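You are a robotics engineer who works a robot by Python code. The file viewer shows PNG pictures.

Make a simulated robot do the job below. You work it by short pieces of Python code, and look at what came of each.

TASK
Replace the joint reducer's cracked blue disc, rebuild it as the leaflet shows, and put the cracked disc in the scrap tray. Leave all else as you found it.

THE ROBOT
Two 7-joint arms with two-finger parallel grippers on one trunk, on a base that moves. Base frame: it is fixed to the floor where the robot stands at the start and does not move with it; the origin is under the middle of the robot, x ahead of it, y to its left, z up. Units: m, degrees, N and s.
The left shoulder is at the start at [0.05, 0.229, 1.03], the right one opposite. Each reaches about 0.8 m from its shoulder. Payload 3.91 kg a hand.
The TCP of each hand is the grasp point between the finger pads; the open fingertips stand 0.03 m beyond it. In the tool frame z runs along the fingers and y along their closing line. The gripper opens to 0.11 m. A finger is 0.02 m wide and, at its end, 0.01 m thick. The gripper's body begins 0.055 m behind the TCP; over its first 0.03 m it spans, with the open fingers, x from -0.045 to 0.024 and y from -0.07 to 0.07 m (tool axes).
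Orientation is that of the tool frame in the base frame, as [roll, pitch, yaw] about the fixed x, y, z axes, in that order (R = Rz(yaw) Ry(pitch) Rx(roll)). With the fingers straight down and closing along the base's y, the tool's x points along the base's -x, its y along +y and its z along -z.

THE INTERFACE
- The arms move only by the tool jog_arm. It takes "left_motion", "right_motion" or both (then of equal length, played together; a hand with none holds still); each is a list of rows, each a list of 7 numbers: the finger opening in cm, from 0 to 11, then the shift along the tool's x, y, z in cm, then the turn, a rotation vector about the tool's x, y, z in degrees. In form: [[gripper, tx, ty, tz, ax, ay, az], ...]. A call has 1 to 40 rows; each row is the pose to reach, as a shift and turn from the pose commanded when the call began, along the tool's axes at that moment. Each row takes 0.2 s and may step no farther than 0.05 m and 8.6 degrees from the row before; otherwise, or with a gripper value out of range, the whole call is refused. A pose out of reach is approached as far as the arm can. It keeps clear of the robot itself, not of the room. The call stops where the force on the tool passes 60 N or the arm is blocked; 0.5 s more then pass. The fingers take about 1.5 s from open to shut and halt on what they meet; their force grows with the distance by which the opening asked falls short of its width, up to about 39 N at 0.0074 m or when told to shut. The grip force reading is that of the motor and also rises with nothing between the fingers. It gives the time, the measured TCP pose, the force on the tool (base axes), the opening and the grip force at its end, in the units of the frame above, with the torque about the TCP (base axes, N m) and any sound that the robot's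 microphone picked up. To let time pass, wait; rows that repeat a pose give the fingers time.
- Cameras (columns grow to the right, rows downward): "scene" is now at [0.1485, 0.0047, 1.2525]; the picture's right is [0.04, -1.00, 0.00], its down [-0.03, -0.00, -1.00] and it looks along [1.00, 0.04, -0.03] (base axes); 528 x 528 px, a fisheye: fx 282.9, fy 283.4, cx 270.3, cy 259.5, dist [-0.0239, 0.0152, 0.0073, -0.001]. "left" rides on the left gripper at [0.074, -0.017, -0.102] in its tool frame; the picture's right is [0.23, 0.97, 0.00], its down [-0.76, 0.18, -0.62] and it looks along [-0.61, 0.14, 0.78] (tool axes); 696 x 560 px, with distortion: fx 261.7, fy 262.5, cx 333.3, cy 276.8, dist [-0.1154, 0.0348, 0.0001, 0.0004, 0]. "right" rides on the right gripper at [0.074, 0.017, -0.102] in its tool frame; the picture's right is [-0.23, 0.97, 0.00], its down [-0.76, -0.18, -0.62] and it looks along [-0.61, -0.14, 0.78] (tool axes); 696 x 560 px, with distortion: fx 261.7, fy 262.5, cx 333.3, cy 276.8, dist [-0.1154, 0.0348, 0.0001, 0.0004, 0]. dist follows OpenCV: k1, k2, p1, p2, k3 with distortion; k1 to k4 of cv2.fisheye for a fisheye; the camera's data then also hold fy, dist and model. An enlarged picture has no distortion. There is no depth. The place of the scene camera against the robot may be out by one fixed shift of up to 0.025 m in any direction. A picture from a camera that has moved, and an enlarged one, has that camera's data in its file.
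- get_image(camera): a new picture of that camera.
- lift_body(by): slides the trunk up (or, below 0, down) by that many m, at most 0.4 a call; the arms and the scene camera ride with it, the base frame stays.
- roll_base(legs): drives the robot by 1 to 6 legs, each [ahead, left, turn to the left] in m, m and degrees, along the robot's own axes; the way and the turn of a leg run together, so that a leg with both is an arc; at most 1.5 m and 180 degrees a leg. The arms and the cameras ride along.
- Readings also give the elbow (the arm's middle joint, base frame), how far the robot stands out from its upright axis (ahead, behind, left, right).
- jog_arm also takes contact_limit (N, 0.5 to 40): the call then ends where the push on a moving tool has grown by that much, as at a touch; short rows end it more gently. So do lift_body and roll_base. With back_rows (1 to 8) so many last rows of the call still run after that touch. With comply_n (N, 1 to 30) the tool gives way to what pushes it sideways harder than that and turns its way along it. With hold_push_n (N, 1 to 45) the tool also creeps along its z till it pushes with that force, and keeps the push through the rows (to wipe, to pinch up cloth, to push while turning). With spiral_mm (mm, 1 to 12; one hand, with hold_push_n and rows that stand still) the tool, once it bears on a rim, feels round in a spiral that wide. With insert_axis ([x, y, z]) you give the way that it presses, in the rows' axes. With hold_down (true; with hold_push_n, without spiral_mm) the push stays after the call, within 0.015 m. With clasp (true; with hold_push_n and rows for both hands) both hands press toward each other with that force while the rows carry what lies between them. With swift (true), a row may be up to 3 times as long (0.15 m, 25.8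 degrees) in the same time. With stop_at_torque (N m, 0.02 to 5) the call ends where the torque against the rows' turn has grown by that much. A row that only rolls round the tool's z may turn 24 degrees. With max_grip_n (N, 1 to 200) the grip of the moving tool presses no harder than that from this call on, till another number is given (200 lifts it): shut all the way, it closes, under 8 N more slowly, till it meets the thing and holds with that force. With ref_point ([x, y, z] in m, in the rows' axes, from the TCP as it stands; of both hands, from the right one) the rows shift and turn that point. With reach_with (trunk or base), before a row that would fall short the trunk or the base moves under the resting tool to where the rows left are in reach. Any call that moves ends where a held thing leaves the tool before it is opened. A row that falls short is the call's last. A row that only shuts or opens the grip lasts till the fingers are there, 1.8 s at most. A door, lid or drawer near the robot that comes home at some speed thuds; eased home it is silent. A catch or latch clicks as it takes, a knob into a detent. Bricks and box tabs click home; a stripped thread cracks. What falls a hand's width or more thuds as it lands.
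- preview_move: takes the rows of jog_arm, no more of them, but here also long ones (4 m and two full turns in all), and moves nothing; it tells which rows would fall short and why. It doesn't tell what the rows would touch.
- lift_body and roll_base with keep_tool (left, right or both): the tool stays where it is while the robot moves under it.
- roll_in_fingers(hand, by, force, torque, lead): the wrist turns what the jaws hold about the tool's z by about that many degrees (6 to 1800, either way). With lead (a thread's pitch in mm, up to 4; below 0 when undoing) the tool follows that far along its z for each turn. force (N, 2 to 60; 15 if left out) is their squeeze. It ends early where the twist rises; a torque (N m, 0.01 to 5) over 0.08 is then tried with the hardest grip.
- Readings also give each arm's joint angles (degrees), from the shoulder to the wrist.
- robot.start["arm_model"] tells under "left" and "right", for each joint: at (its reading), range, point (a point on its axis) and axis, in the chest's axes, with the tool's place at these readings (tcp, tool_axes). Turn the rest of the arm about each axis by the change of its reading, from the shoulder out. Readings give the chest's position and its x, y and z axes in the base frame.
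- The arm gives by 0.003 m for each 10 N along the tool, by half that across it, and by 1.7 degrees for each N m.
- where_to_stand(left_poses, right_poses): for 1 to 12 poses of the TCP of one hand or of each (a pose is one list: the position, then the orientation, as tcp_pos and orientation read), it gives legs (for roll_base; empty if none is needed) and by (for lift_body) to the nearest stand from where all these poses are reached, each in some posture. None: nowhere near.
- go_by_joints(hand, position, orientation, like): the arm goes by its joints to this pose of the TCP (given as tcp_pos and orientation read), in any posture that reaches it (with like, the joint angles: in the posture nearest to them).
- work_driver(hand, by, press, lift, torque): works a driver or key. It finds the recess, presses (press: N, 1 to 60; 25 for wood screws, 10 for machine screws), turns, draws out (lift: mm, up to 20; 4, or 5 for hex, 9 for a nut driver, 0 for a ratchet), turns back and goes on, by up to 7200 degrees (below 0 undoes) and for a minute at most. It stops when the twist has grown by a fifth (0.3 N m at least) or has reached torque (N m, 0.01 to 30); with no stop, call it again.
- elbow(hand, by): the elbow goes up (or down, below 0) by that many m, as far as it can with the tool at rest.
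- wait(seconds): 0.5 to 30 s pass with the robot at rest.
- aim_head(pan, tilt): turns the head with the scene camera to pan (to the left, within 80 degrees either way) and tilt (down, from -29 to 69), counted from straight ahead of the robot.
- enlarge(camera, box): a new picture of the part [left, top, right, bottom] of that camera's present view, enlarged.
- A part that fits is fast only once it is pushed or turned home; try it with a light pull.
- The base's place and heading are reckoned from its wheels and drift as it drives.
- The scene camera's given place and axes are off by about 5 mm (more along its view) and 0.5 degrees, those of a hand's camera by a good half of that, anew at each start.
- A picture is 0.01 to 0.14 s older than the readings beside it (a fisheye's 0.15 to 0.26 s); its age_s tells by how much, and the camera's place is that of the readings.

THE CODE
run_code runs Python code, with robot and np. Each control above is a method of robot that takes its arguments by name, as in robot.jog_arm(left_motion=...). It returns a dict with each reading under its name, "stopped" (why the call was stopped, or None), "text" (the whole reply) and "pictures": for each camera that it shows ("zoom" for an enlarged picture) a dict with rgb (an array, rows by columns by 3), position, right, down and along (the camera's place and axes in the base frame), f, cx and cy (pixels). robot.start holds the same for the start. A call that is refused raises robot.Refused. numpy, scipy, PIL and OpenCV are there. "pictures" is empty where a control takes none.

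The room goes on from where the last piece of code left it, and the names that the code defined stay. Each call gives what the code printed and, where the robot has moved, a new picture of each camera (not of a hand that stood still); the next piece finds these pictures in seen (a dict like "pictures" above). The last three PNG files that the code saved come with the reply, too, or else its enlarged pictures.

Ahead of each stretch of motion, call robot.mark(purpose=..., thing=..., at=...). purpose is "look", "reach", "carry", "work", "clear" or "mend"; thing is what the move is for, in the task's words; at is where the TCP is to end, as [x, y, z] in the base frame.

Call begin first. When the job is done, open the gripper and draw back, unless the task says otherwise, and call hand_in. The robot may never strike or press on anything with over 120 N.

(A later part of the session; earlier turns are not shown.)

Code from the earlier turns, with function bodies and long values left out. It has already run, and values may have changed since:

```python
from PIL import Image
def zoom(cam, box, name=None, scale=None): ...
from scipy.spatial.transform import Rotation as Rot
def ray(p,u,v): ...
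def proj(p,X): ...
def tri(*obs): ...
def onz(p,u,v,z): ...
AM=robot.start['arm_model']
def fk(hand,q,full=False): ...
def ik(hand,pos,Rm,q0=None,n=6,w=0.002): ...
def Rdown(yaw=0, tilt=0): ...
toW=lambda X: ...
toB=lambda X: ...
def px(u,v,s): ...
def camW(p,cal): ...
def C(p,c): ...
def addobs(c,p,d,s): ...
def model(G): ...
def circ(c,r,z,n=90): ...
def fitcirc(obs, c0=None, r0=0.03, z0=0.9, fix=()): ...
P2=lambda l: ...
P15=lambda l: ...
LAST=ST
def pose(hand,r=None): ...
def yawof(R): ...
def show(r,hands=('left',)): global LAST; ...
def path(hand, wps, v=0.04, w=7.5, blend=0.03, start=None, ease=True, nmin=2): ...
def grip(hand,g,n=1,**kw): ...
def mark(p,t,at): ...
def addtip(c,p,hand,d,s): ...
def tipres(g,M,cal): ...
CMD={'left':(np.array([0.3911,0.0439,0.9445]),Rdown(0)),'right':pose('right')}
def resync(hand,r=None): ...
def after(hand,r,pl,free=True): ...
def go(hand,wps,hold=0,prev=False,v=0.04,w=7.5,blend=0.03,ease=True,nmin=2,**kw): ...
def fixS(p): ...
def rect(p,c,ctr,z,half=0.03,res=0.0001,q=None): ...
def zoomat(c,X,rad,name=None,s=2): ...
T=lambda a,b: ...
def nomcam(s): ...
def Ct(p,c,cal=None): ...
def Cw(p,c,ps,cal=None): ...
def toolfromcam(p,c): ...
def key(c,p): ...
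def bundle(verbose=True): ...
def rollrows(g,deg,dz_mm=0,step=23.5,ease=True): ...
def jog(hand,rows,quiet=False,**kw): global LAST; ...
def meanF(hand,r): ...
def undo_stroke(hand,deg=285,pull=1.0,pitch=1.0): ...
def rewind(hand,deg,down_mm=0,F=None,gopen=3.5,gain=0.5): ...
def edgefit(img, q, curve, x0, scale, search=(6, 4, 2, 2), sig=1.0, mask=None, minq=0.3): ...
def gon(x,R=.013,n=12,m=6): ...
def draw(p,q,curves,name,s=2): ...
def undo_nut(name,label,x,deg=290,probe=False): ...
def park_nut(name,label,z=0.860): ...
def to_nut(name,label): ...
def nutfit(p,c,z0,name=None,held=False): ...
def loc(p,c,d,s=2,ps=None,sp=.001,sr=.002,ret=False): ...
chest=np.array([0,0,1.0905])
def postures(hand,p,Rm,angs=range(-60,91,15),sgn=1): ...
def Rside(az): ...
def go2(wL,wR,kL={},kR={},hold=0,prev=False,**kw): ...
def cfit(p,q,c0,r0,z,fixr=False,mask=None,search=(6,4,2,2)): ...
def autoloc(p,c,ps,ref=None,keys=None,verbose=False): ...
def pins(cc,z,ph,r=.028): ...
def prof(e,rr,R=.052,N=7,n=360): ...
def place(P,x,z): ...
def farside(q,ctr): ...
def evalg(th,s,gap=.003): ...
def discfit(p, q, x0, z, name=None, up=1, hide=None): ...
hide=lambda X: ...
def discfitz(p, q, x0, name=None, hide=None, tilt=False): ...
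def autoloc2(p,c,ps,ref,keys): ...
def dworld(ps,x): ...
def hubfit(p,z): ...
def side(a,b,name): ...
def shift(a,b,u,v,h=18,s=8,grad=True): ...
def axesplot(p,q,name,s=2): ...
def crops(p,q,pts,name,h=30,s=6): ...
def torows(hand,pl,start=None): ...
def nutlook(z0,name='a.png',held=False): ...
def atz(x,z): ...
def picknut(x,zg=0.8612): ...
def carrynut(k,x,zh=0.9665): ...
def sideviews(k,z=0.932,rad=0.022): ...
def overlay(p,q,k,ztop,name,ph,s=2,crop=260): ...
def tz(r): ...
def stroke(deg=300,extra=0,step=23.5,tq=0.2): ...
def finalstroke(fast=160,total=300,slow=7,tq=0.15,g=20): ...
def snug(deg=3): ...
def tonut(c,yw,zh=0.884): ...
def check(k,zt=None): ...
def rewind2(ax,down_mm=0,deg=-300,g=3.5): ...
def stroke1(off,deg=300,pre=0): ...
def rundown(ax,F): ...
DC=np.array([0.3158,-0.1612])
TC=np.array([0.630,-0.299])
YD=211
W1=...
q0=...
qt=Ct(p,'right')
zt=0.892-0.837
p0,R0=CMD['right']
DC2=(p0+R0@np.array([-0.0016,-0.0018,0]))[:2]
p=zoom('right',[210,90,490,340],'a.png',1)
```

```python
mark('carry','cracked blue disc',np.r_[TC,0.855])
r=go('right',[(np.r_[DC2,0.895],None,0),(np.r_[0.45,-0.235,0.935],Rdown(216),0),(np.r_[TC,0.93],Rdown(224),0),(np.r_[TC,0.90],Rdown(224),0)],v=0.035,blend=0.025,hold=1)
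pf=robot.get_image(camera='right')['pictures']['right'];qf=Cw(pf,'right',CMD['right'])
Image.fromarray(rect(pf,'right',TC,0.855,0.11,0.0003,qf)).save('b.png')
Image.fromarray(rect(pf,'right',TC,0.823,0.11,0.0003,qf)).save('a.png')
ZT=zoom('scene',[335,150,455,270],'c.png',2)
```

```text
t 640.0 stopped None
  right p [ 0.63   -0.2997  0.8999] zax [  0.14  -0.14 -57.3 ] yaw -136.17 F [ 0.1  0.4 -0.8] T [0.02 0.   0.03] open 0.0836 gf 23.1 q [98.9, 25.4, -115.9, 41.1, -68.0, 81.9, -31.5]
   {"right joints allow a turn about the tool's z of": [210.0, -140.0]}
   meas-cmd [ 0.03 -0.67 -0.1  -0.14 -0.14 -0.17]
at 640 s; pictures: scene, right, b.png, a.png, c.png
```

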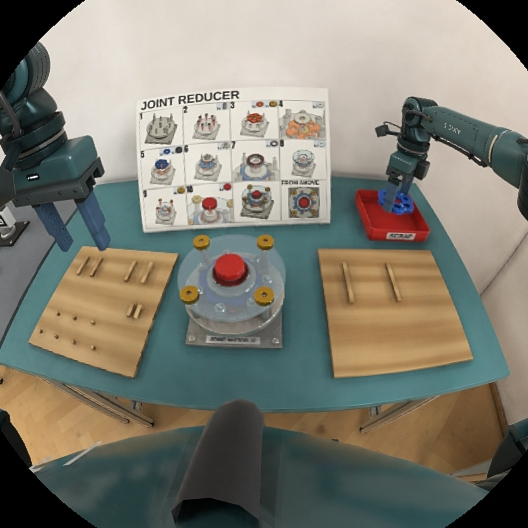

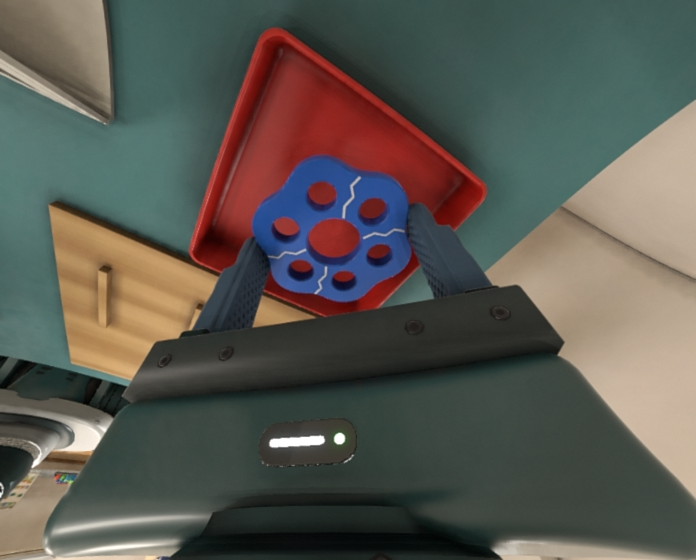

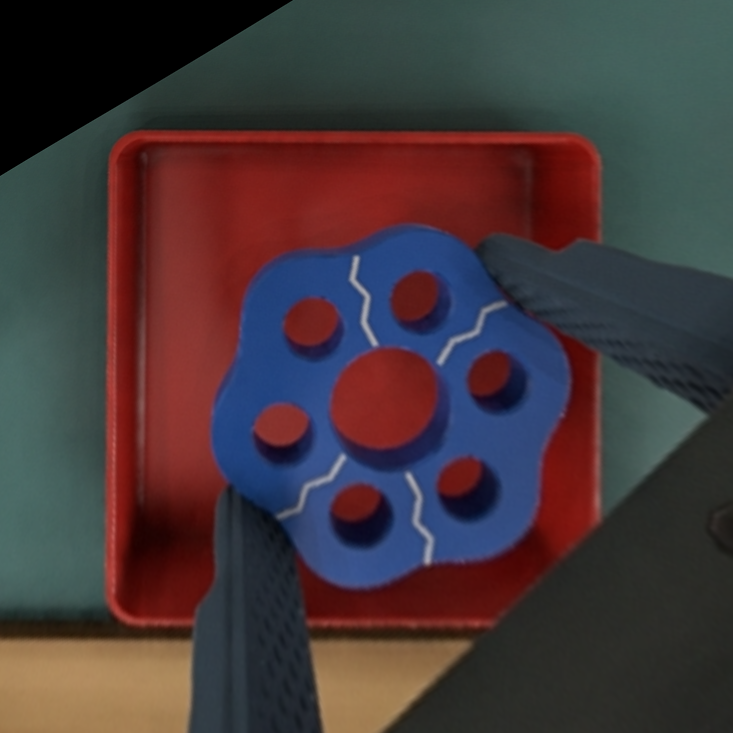

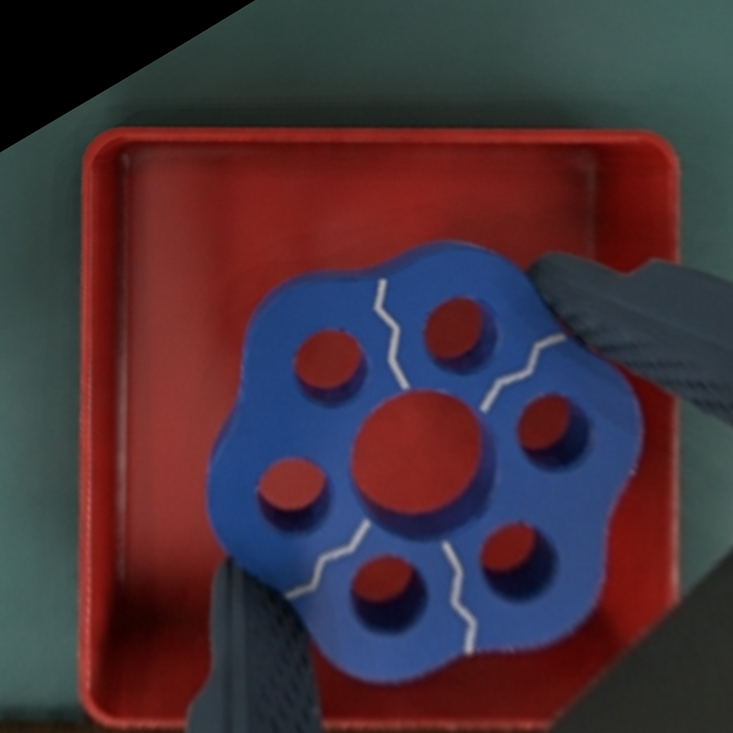

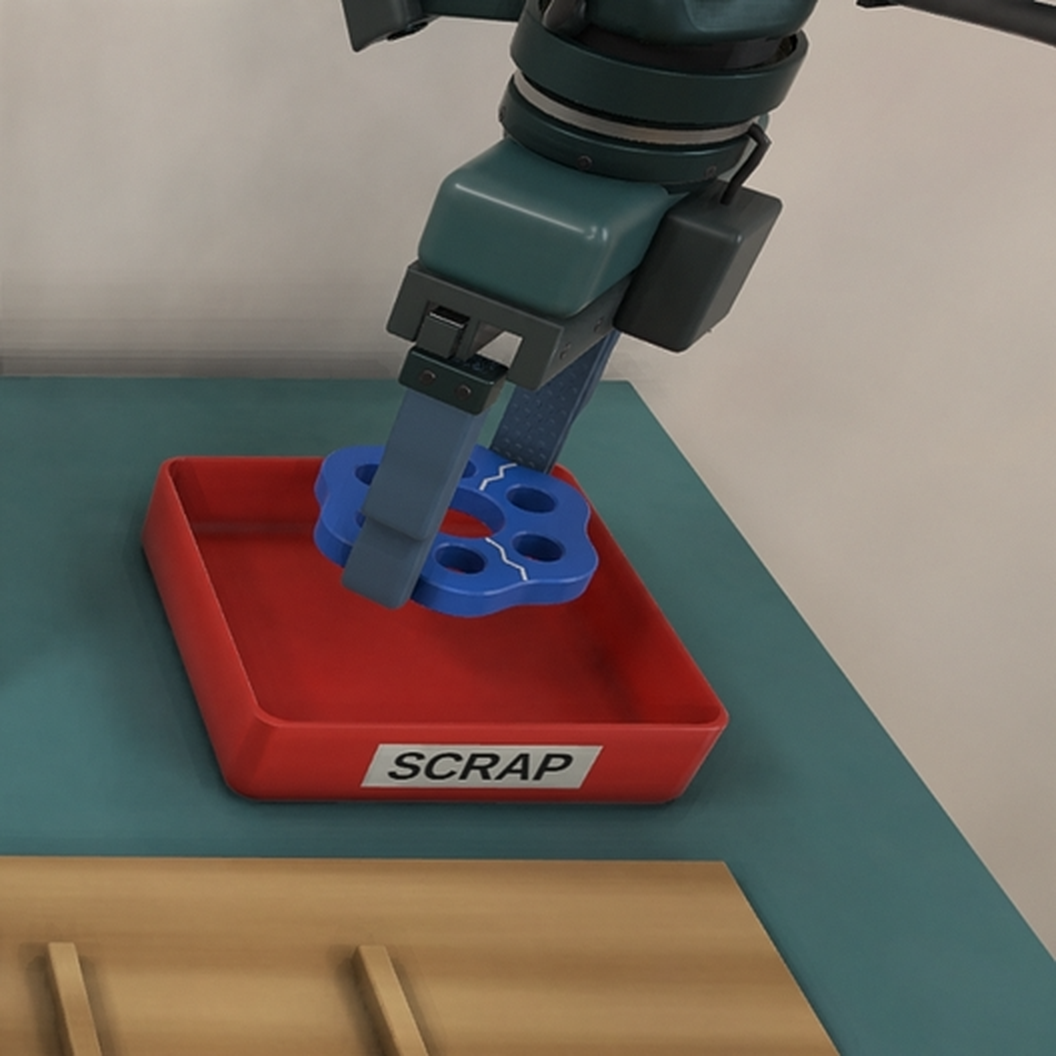

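```python
TC2=np.array([0.6268,-0.2962])
r=go('right',[(np.r_[TC2,0.88],None,0),(np.r_[TC2,0.851],None,0)],v=0.004,blend=0.005,contact_limit=3,hold=2)
print(meanF('right',r))
ZT=zoom('scene',[335,150,455,270],'c.png',2)
```

```text
t 643.8 stopped stopped in row 16 (right hand): the force on the tool changed by as much as was asked; the commanded pose now lies on the row's line, as far along as the tool got
  right p [ 0.6288 -0.2966  0.854 ] zax [  0.14  -0.14 -57.3 ] yaw -136.17 F [-0.1  0.2  0.4] T [ 0.01 -0.04  0.01] open 0.0836 gf 22.7 q [94.6, 25.6, -116.1, 42.3, -69.2, 77.1, -30.4]
   {"right joints allow a turn about the tool's z of": [210.0, -140.0], 'stopped in row 16 (right hand)': "the force on the tool changed by as much as was asked; the commanded pose now lies on the row's line, as far along as the tool got"}
   resynced [ 0.6288 -0.2966  0.854 ]
[-0.1462  0.2421  0.4   ]
at 644 s; pictures: scene, right, c.png
```

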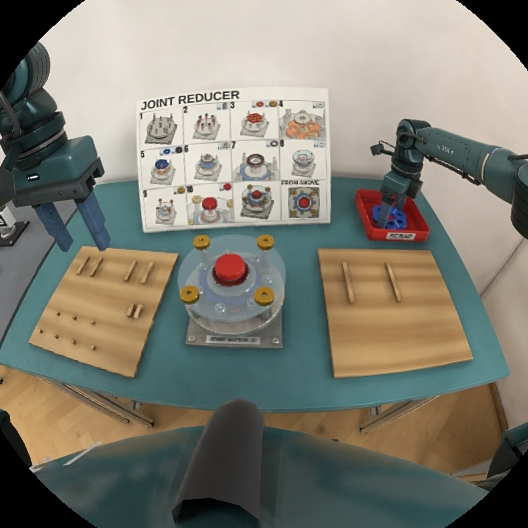

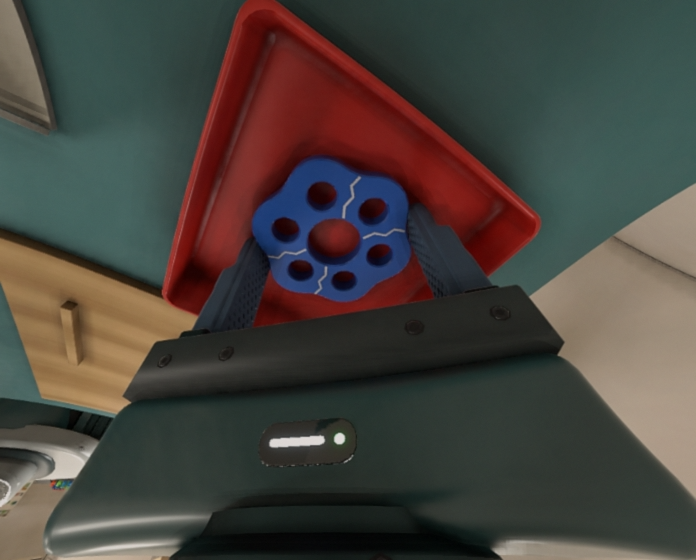

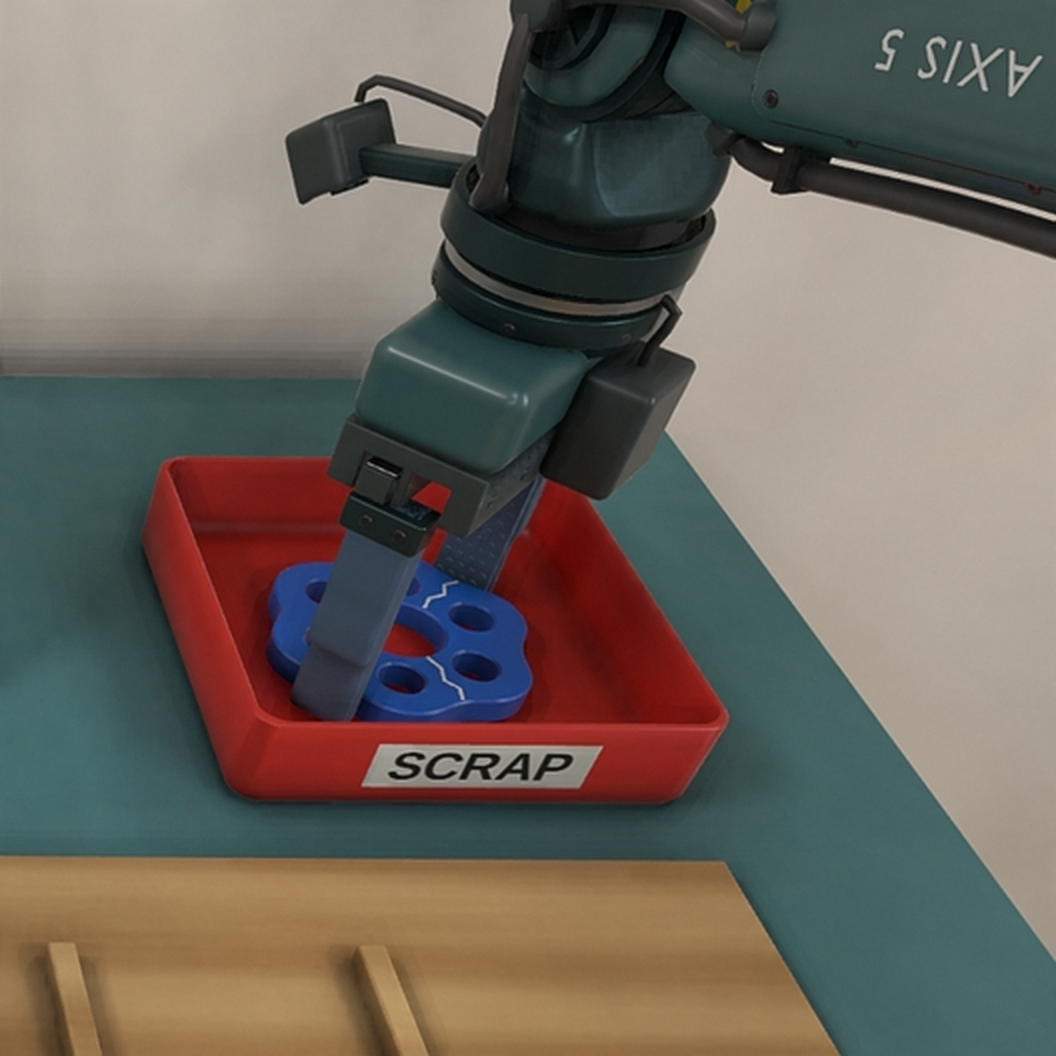

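```python
REND=np.array([0.47,-0.34,1.0]);p0=CMD['right'][0]
mark('clear','cracked blue disc',REND)
r=jog('right',[[9.5,0,0,0,0,0,0]],quiet=True)
r=go('right',[(np.r_[p0[:2],0.93],None,9.5),(REND,None,9.5)],v=0.035,blend=0.025)
print(r['text'])
zoom('scene',[335,165,455,285],'a.png',1.5);zoom('scene',[172,215,292,335],'b.png',1.5);zoom('scene',[130,80,340,240],'c.png',2);
```

```text
t 646.8 stopped None
  right p [ 0.4682 -0.3407  0.9993] zax [  0.28  -0.15 -57.29] yaw -136.17 F [0.4 0.3 0.4] T [-0.01  0.02  0.04] open 0.0956 gf 0.1 q [123.1, 58.4, -116.8, 94.4, -73.5, 90.7, -11.7]
   {"right joints allow a turn about the tool's z of": [190.0, -160.0]}
   meas-cmd [-1.81 -0.67 -0.7  -0.   -0.14 -0.  ]
t: 646.8
left_tcp_pos: [0.729, -0.069, 1.0395]
left_orientation: [180.0, -0.1, -165.7]
left_contact_force: [0.1, -0.1, -0.1]
left_wrist_torque: [-0.01, 0.0, 0.03]
left_opening: 0.0518
left_grip_force: 0.0
left_joint angles: [104.6, 56.9, -77.7, 122.0, -69.4, 106.3, -110.7]
left_elbow: [0.5492, 0.1545, 1.1369]
right_tcp_pos: [0.9786, -0.5836, 0.9993]
right_orientation: [179.7, -0.1, 57.7]
right_contact_force: [0.3, 0.4, 0.4]
right_wrist_torque: [-0.02, 0.02, 0.04]
right_opening: 0.0956
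right_grip_force: 0.1
right_joint angles: [123.1, 58.4, -116.8, 94.4, -73.5, 90.7, -11.7]
right_elbow: [0.7566, -0.785, 1.1781]
right joints allow a turn about the tool's z of: [190.0, -160.0]
trunk travel left (down, up): [-0.309, 0.194]
robot x, y, heading: [0.4413, -0.3615, 13.9]
stands out: [0.559, 0.295, 0.541, 0.553]
chest position: [0.4425, -0.365, 1.0898]
chest axes: [[0.9708, 0.2397, -0.0001], [-0.2397, 0.9708, 0.0], [0.0001, 0.0, 1.0]]
head pan, tilt: [0.1, 47.9]
at 647 s; pictures: scene, right, a.png, b.png, c.png
```

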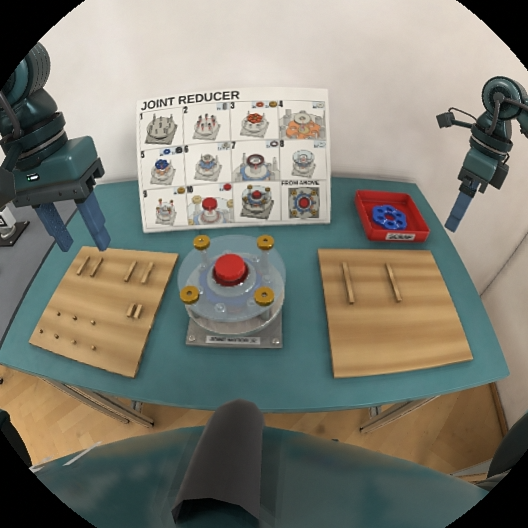

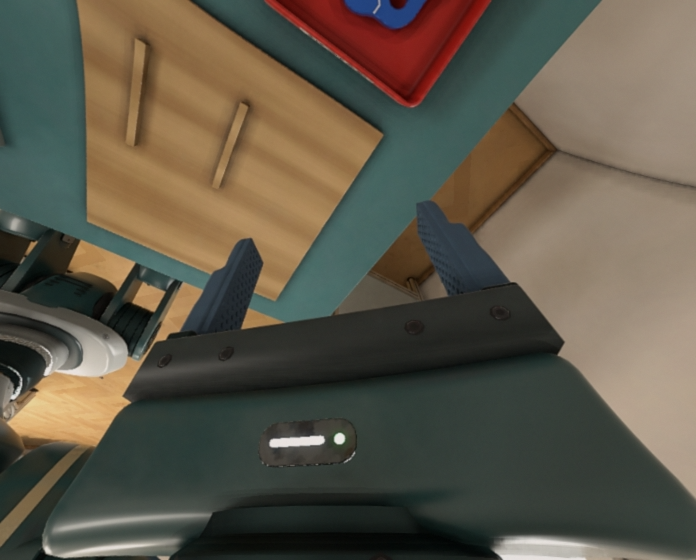

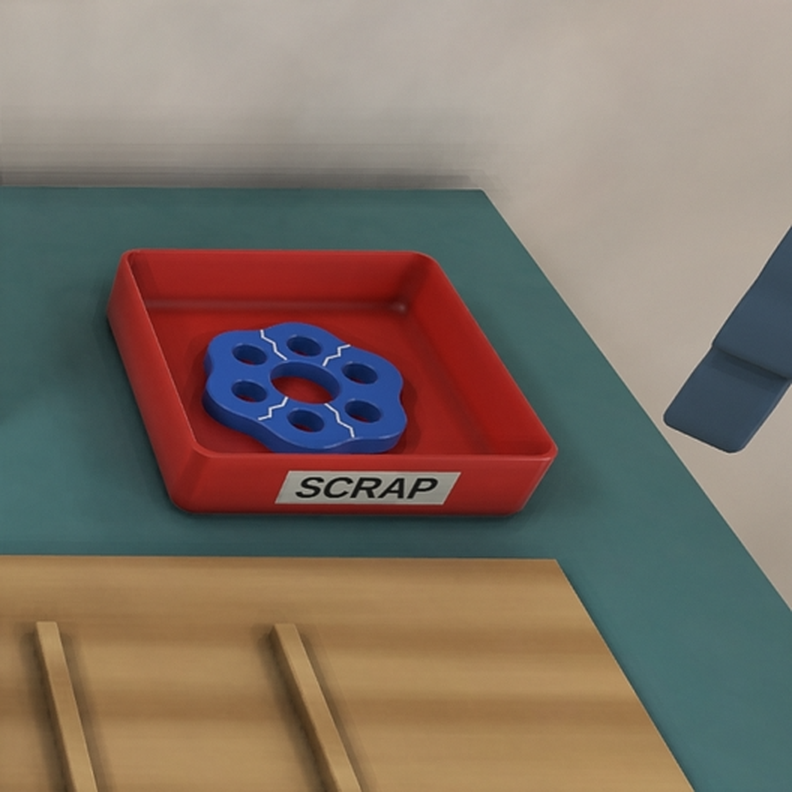

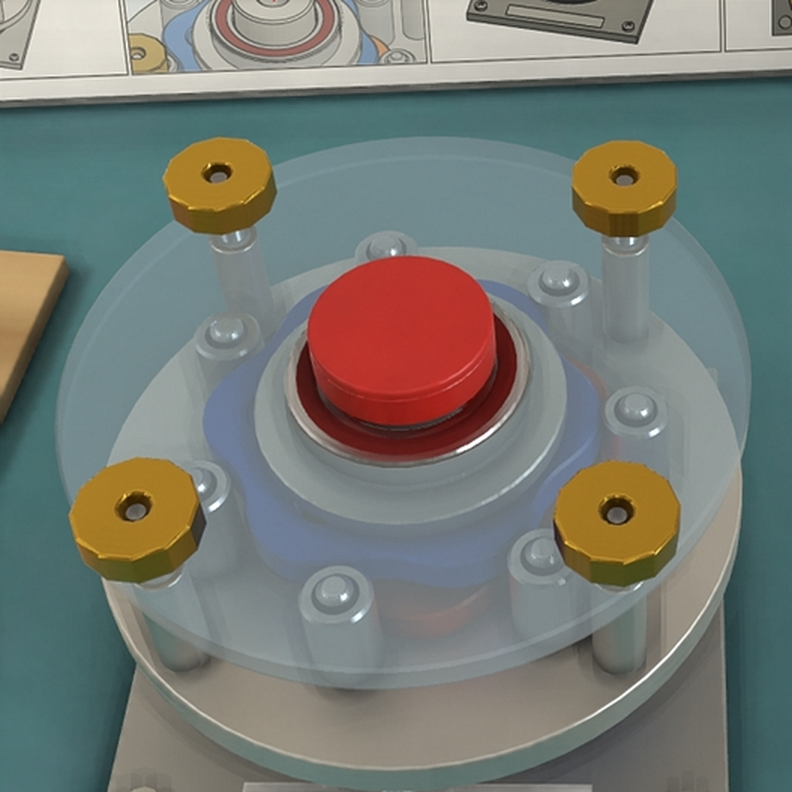

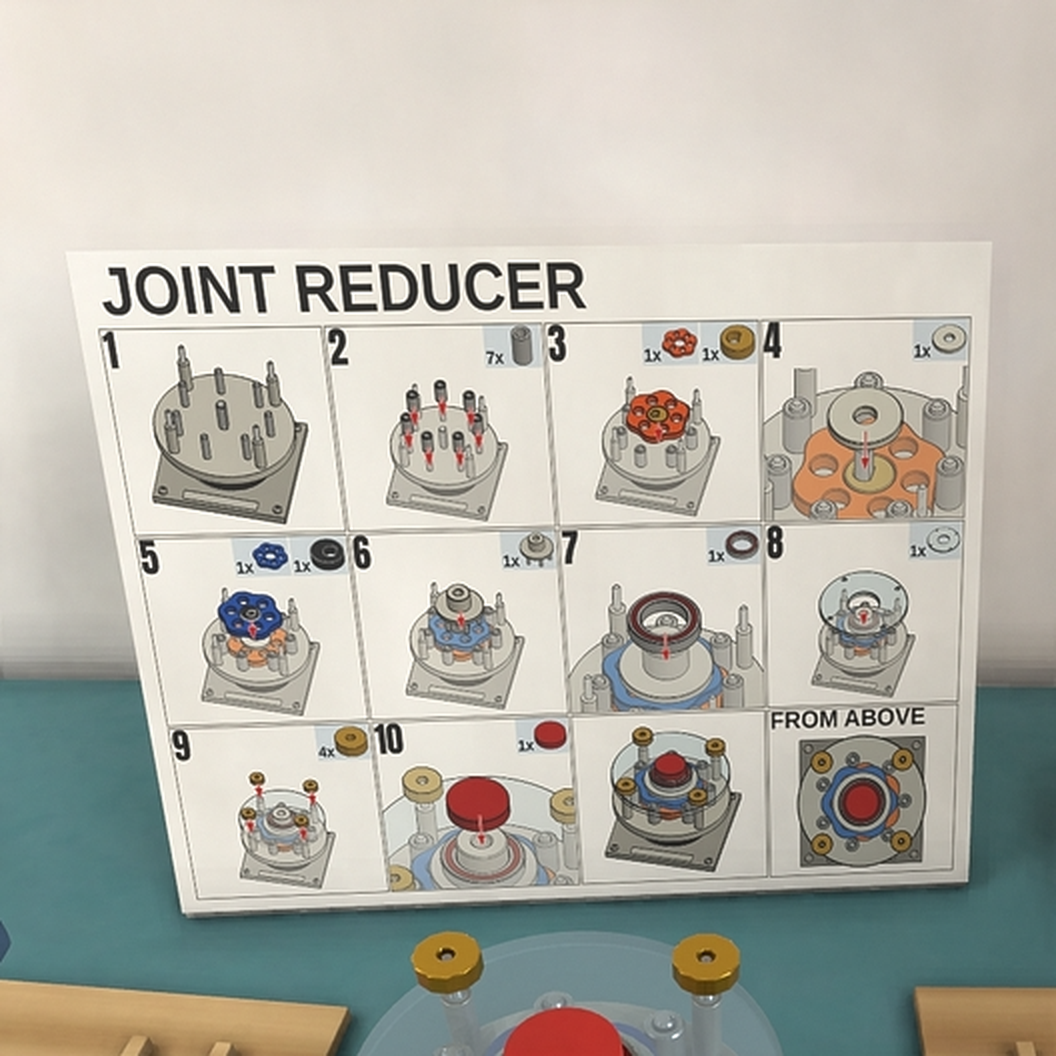

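Request:
hand_in()

```text
Handed in.
```

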